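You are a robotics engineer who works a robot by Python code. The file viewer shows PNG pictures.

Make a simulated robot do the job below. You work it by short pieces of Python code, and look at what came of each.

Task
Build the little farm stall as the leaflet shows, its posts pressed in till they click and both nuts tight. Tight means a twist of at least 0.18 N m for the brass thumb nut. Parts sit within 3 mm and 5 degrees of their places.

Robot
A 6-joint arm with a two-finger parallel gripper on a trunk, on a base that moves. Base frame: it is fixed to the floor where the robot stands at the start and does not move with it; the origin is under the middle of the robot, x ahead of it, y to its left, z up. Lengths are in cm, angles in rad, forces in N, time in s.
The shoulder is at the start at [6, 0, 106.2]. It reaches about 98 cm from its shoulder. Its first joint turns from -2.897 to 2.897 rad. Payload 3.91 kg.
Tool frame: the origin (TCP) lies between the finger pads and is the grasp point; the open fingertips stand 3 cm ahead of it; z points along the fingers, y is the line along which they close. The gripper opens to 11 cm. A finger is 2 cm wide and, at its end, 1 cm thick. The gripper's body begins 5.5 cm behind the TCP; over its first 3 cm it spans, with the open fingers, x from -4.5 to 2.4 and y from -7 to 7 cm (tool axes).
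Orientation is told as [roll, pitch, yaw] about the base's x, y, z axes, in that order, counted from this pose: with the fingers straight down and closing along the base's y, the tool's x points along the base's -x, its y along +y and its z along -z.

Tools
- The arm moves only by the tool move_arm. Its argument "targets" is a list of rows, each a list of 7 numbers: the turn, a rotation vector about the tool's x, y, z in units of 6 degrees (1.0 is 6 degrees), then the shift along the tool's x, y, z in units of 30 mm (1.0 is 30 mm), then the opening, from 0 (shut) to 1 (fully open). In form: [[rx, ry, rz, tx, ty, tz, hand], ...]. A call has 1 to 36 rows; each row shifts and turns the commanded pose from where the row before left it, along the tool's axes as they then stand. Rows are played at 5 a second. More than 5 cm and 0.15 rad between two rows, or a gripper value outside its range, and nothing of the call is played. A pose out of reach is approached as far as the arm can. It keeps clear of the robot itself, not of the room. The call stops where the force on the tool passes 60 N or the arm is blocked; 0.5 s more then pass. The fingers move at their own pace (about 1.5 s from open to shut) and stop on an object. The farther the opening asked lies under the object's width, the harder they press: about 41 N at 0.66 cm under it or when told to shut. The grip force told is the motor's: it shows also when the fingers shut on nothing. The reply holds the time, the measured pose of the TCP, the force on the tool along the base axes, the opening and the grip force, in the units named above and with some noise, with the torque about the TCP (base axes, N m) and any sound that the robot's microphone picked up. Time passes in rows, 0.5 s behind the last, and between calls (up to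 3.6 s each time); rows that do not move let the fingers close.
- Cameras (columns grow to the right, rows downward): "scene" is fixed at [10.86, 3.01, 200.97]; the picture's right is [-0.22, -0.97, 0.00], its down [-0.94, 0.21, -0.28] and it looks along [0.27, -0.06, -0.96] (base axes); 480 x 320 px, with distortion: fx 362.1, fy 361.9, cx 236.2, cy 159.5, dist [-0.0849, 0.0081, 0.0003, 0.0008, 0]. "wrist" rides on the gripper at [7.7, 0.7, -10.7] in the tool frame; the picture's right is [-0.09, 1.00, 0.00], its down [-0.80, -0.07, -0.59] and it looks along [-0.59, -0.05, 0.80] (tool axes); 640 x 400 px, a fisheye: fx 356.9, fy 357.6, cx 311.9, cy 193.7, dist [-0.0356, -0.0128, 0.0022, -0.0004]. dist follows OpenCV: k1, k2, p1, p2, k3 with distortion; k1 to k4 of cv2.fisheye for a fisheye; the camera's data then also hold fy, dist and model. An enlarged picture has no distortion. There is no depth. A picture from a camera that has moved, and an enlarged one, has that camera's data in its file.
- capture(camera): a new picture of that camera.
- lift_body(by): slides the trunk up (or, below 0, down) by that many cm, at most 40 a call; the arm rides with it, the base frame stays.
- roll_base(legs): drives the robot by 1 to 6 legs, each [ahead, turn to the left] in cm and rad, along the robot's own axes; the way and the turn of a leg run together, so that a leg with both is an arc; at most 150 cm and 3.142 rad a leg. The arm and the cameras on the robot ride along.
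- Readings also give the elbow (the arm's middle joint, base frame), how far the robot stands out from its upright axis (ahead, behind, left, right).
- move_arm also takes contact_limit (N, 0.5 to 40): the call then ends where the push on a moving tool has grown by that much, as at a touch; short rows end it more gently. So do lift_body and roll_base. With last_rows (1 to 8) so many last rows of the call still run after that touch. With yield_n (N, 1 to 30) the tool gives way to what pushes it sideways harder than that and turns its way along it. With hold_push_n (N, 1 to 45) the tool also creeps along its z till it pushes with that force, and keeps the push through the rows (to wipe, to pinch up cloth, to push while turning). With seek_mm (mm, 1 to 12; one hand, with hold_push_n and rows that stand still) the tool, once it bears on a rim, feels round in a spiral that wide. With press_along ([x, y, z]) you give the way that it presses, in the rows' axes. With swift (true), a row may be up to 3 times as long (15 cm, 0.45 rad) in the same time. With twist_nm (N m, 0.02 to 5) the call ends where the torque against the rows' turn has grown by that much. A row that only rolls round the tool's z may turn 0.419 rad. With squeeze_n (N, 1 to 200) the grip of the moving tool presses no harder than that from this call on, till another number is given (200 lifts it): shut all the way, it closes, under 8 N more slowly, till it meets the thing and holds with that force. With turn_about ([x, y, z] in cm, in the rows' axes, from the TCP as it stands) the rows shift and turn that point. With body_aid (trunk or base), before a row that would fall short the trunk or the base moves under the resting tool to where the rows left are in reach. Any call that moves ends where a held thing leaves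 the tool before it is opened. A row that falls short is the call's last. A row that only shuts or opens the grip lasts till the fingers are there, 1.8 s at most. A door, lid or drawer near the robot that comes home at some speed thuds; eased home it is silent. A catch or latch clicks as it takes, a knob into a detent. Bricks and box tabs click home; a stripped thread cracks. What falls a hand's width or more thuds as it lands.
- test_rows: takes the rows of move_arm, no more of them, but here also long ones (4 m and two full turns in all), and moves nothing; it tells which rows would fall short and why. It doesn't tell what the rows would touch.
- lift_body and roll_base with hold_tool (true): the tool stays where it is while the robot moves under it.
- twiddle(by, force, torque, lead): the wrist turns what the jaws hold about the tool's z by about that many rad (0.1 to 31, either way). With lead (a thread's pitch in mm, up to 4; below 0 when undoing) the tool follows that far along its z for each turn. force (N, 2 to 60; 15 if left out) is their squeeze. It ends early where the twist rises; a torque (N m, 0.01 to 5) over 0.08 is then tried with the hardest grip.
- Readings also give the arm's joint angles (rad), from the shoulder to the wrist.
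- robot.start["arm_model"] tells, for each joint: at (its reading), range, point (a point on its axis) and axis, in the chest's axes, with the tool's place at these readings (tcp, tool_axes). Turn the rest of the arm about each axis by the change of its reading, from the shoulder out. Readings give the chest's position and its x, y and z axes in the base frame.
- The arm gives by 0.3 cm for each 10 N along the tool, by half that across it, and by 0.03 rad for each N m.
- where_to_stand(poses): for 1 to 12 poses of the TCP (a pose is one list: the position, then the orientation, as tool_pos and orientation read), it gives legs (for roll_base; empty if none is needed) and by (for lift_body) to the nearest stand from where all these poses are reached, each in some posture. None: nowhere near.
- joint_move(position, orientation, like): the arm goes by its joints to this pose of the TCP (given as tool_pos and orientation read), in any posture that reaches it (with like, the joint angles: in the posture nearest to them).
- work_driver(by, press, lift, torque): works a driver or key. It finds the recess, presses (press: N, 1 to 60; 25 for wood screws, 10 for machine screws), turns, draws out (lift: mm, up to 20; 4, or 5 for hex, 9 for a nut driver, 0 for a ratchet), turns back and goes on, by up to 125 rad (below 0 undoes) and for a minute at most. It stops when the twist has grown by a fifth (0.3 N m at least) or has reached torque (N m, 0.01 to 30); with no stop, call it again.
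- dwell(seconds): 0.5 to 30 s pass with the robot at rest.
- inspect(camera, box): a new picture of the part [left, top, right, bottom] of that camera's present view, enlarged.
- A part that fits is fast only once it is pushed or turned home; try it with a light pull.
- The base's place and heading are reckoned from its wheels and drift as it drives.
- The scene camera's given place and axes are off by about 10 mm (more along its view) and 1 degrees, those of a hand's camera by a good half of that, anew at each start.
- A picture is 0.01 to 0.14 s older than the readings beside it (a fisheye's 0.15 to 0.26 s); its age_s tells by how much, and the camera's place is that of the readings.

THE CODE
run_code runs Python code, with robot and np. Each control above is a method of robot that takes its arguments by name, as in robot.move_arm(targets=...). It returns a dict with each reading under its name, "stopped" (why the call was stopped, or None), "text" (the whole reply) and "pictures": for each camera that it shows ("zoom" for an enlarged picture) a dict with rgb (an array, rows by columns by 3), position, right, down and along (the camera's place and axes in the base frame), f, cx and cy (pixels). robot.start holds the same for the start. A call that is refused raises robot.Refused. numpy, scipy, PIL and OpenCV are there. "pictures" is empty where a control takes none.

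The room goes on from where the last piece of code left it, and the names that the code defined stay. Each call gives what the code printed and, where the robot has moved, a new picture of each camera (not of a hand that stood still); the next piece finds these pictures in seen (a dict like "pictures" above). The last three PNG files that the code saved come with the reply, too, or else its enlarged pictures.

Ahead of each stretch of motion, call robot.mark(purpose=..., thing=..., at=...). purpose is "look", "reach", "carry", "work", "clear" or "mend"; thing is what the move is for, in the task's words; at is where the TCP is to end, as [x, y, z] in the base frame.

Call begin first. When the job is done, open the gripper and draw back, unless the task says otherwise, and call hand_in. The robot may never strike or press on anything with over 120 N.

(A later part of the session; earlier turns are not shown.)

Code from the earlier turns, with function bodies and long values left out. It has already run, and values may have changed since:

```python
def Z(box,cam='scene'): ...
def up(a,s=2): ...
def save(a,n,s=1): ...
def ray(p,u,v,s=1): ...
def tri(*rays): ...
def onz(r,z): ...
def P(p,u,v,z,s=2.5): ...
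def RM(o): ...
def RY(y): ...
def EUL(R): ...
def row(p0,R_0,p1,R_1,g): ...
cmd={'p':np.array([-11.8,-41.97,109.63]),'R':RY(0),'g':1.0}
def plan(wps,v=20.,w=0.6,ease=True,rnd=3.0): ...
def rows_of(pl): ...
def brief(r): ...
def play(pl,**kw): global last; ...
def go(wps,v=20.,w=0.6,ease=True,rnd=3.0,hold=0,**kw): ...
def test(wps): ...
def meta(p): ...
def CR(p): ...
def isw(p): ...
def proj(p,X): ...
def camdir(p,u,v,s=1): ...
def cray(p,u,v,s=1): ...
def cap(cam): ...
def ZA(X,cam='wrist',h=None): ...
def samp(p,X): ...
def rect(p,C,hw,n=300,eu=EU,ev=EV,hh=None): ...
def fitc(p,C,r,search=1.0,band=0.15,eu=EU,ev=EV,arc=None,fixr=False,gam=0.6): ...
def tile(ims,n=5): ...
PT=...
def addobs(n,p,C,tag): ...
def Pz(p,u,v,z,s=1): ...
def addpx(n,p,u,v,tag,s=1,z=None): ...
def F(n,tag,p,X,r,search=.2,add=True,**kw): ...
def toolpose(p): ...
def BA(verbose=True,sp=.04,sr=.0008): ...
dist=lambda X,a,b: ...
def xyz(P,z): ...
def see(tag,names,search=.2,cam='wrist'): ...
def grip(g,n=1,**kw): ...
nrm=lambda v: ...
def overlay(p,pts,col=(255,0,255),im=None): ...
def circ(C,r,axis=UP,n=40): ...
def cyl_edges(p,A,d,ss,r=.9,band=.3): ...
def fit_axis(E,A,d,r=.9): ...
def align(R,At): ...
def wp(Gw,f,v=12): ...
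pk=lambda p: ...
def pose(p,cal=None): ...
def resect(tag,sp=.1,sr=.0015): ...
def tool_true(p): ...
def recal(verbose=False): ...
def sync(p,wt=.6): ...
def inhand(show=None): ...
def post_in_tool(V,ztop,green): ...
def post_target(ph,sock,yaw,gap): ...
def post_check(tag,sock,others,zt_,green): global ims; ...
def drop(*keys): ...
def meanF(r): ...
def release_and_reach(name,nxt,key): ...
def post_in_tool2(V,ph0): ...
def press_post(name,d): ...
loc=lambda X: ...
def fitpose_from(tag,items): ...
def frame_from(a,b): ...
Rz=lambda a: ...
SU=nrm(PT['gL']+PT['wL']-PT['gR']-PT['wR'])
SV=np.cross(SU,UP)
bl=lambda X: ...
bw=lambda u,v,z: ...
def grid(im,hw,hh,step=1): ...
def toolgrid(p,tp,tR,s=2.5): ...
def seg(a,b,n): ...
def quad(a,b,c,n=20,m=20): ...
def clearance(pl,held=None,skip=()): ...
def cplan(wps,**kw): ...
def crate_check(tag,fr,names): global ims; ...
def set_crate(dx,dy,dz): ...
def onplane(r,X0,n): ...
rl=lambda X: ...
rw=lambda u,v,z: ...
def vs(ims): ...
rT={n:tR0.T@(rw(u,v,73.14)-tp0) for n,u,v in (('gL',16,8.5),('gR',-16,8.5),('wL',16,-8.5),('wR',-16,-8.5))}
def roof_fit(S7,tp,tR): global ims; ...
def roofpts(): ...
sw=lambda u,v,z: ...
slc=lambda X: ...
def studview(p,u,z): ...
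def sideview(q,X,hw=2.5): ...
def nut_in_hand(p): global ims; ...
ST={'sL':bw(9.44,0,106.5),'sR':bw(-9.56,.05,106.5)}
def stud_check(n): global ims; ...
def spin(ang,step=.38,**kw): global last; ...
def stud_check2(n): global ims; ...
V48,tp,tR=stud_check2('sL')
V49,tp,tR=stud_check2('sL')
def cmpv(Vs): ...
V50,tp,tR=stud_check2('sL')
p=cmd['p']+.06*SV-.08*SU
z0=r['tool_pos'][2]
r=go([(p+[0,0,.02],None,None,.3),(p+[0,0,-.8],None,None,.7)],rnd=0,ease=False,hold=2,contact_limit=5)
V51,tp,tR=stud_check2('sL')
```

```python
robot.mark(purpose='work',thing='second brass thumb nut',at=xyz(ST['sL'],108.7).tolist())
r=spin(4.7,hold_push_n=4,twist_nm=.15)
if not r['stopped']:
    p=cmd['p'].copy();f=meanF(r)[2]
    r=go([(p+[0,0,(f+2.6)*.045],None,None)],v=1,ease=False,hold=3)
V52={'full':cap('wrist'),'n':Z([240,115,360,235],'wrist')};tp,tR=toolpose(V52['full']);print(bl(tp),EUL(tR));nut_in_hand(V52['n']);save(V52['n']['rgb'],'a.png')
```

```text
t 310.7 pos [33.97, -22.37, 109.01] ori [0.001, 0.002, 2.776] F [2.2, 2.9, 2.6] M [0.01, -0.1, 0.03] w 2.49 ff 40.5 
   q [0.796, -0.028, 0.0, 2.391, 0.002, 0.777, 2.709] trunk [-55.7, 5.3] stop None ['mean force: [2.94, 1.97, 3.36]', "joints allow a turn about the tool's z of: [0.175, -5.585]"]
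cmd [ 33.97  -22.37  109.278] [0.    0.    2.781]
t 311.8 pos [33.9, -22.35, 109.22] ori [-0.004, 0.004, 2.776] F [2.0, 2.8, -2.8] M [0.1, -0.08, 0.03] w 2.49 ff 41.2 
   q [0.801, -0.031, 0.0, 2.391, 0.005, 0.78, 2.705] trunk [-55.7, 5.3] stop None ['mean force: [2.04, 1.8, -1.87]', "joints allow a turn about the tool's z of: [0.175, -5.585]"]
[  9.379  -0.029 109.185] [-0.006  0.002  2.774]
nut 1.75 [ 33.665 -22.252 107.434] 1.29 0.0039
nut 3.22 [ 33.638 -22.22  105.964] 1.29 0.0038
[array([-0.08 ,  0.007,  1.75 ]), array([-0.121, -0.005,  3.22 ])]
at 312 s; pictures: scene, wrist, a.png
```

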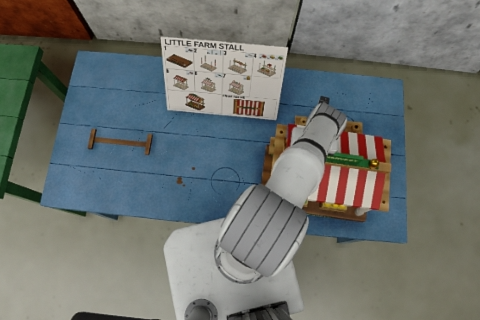

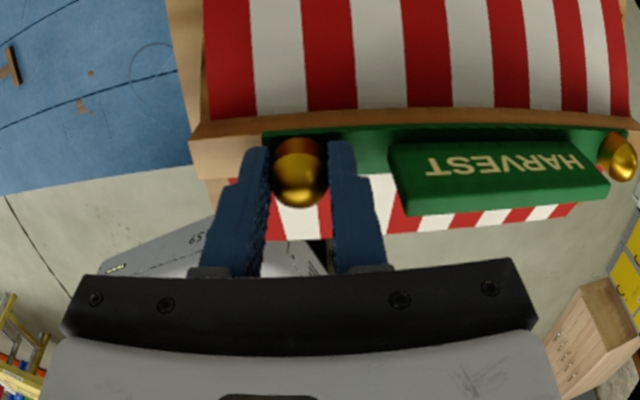

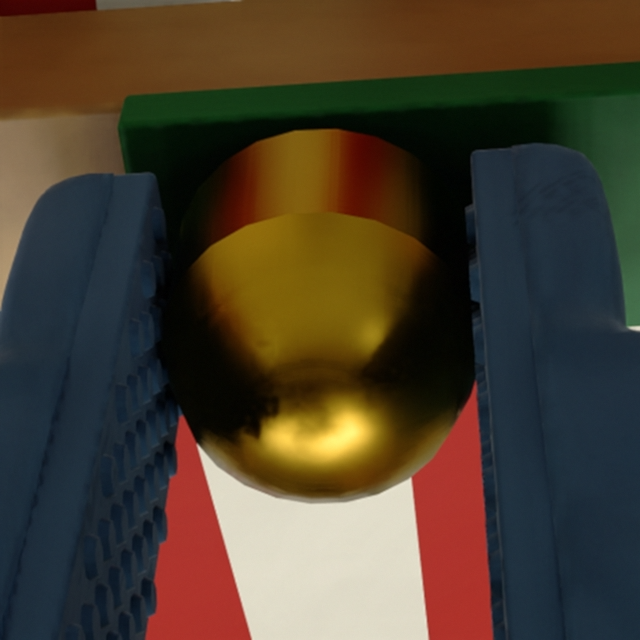

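```python
V52['r']=Z([590,125,640,190],'wrist')
r=go([(cmd['p']+[.06,.06,-.1],None,None)],v=1,ease=False)
last=r=robot.twiddle(by=31,force=15,torque=.26,lead=1.0);print(r['text'])
V53={'full':cap('wrist'),'n':Z([230,105,370,245],'wrist')};tp,tR=toolpose(V53['full']);print(bl(tp),EUL(tR));nut_in_hand(V53['n']);save(V53['n']['rgb'],'a.png');save(V52['r']['rgb'],'b.png')
```

```text
cmd [ 34.03  -22.31  109.178] [0.    0.    2.781]
t 312.2 pos [33.95, -22.42, 109.19] ori [-0.001, 0.005, 2.774] F [1.0, 1.0, -2.2] M [0.01, -0.04, -0.03] w 2.49 ff 41.0 
   q [0.798, -0.03, 0.0, 2.393, 0.002, 0.778, 2.71] trunk [-55.7, 5.3] stop None ["joints allow a turn about the tool's z of: [0.175, -5.585]"]
t: 372.0
tool_pos: [34.04, -22.39, 108.82]
orientation: [0.0, -0.008, -2.363]
contact_force: [0.0, -0.3, -0.2]
mean force: [-0.16, -0.42, 0.63]
ft_torque: [-0.02, 0.01, -0.02]
grip_width: 3.95
finger_force: 0.1
joint angles: [0.787, -0.021, 0.0, 2.396, -0.012, 0.768, 1.585]
elbow: [13.86, -1.95, 153.53]
trunk travel left (down, up): [-55.7, 5.3]
robot x, y, heading: [5.99, 0.08, 0.001]
stands out: [36.6, 26.0, 26.3, 28.2]
chest position: [6.04, -0.06, 113.21]
chest axes: [[1.0, 0.0011, 0.0], [-0.0011, 1.0, 0.0], [0.0, 0.0, 1.0]]
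fingers rolled: 20.839
strokes: 9
stopped: the twist at the wrist rose to the torque asked for
[  9.492   0.107 108.803] [-0.001 -0.01  -2.363]
nut 1.75 [ 33.918 -22.215 107.052] 1.29 0.004
nut 3.22 [ 33.882 -22.243 105.583] 1.29 0.0058
[array([0.038, 0.003, 1.75 ]), array([ 0.008, -0.001,  3.22 ])]
at 372 s; pictures: scene, wrist, a.png, b.png
```

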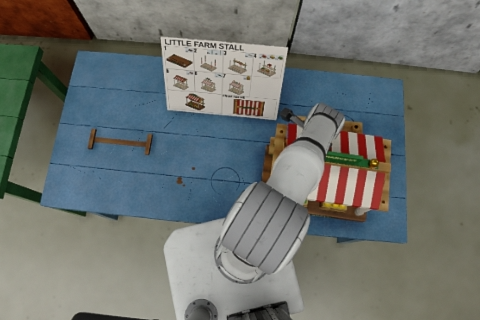

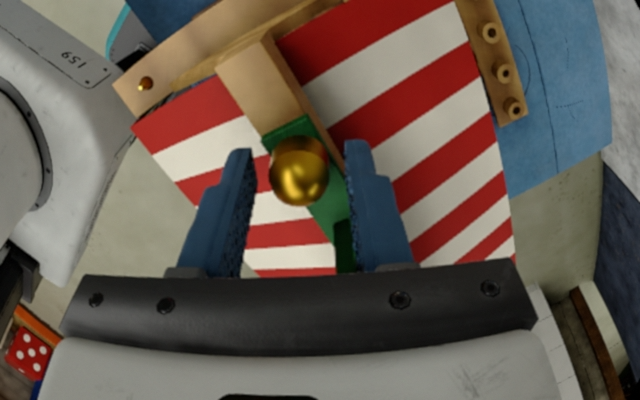

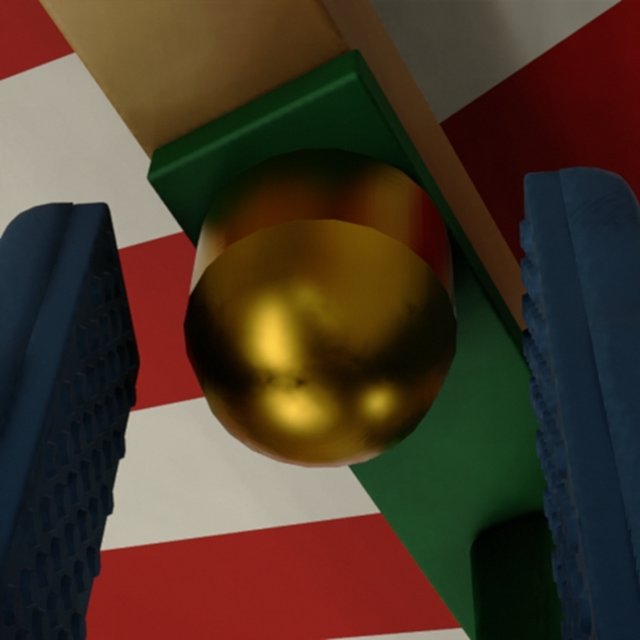

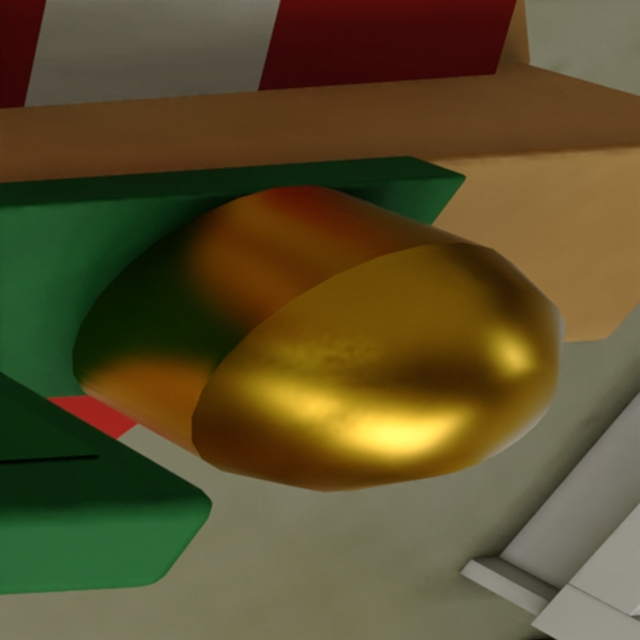

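```python
cmd['p']=(tp+np.array(r['tool_pos']))/2;cmd['R']=RY(-2.363);cmd['g']=.36
p=cmd['p'].copy();end=bw(32,6,118)
wps=[(xyz(p,116),None,.36,10),(end,None,1.0)]
if test(wps):
    robot.mark(purpose='clear',thing='farm stall',at=end.tolist())
    r=go(wps,v=16,rnd=2,hold=2)
SF={'all':Z([252,108,402,224]),'sL':ZA(bw(9.5,0,106),'scene',36),'sR':ZA(bw(-9.5,0,106),'scene',36)}
ims=[]
for n in ('sL','sR'): print(bl(F(n,'nut',SF[n],xyz(ST[n],107.0),1.29,search=.3,add=False,band=.1)))
for n in rT:
    X=xyz(PT[n+'t'],97.95);C=F(n,'roof',ZA(X,'scene',36),X,.5,search=.2,add=False,band=.08);print('    ',C-X)
for n in ('wL','wR'):
    C=F(n,'sock',ZA(PT[n],'scene',36),PT[n],1.4,search=.2,add=False,band=.08);print('    ',C-PT[n])
VF={'full':cap('wrist')};VF['z']=ZA(bw(12,0,88),h=110)
save(SF['all']['rgb'],'a.png',2.5);save(tile(ims,4),'b.png');save(VF['z']['rgb'],'c.png',1.5)
```

```text
every row is in reach
cmd [ 47.597  -3.417 118.   ] [ 0.     0.    -2.363]
t 375.3 pos [47.8, -3.38, 117.82] ori [-0.006, -0.009, -2.36] F [0.6, -0.2, 0.1] M [-0.04, -0.01, 0.0] w 10.78 ff 0.1 
   q [0.091, -0.044, 0.0, 2.131, -0.003, 1.065, 2.272] trunk [-55.7, 5.3] stop None ['mean force: [-0.35, 0.72, 0.56]', "joints allow a turn about the tool's z of: [0.698, -5.236]"]
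sL nut [ 33.843 -22.277 107.   ] 1.306 0.0107
[  9.424   0.07  107.   ]
sR nut [ 26.836 -39.93  107.   ] 1.304 0.0125
[ -9.568  -0.019 107.   ]
gL roof [ 44.13  -19.344  97.95 ] 0.51 0.0059
     [ 0.05  -0.112  0.   ]
gR roof [ 32.393 -49.134  97.95 ] 0.513 0.0078
     [-0.014 -0.113  0.   ]
wL roof [ 28.315 -13.1    97.95 ] 0.506 0.004
     [ 0.062 -0.061  0.   ]
wR roof [ 16.556 -42.87   97.95 ] 0.509 0.006
     [-0.028 -0.029  0.   ]
wL sock [ 28.443 -12.833  77.768] 1.416 0.0211
     [0.182 0.194 0.   ]
wR sock [ 16.573 -42.83   77.766] 1.41 0.0082
     [-0.022 -0.002  0.   ]
at 375 s; pictures: scene, wrist, a.png, b.png, c.png
```

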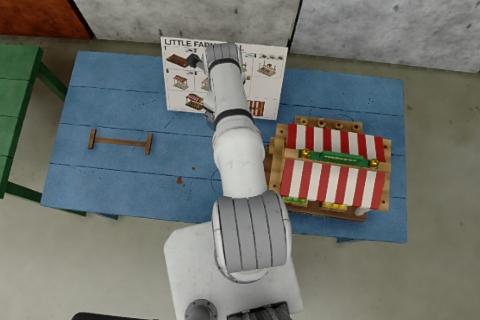

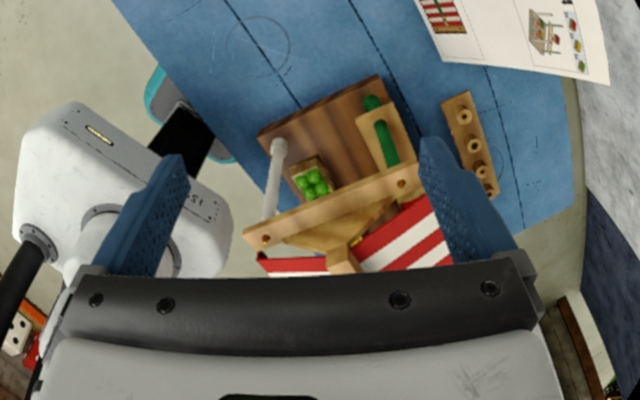

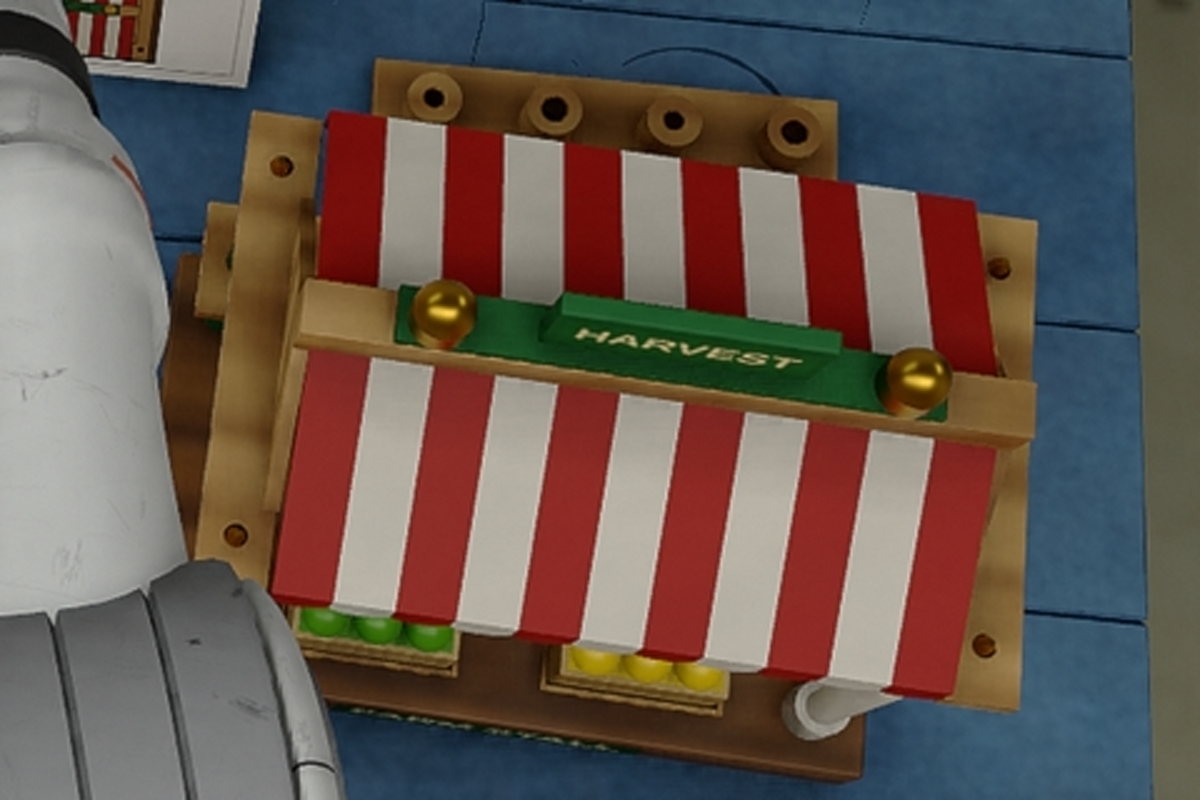

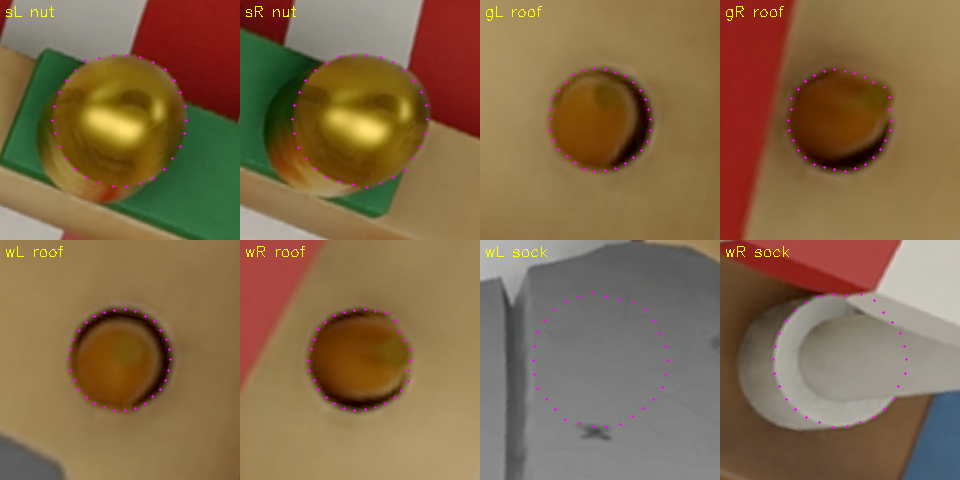

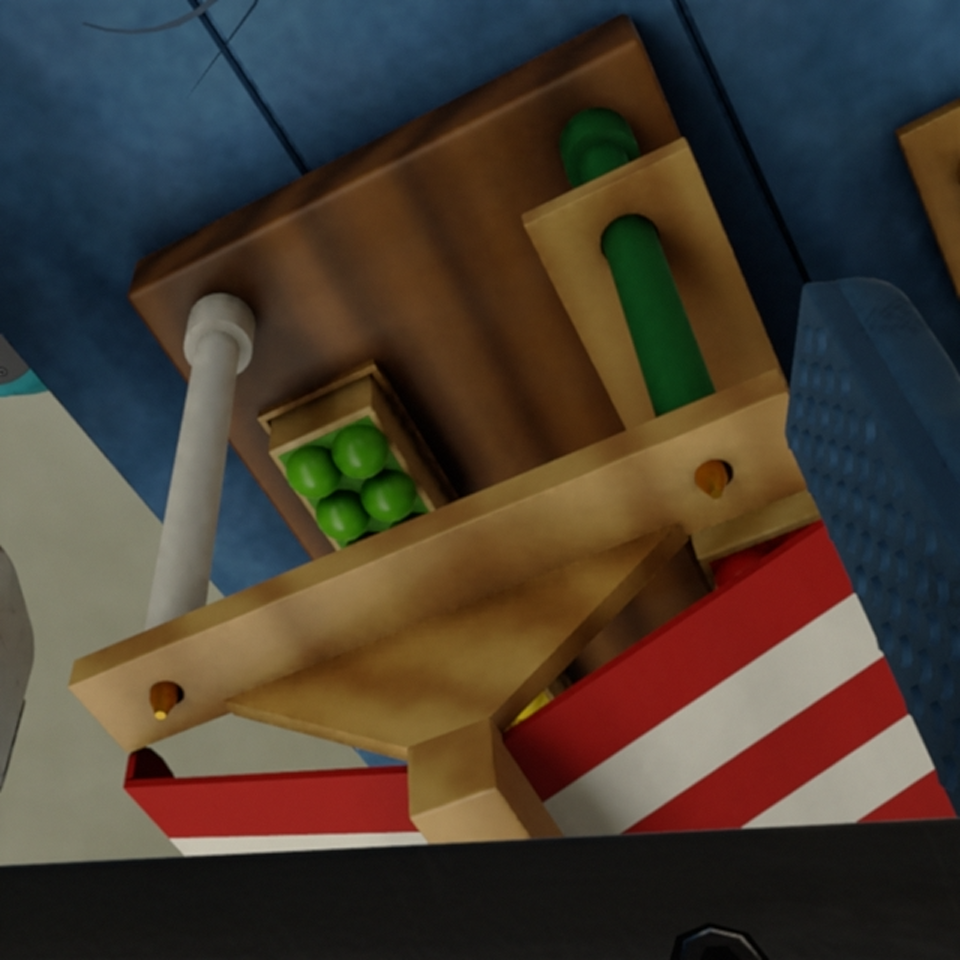

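Request:
hand_in()

```text
Handed in.
```

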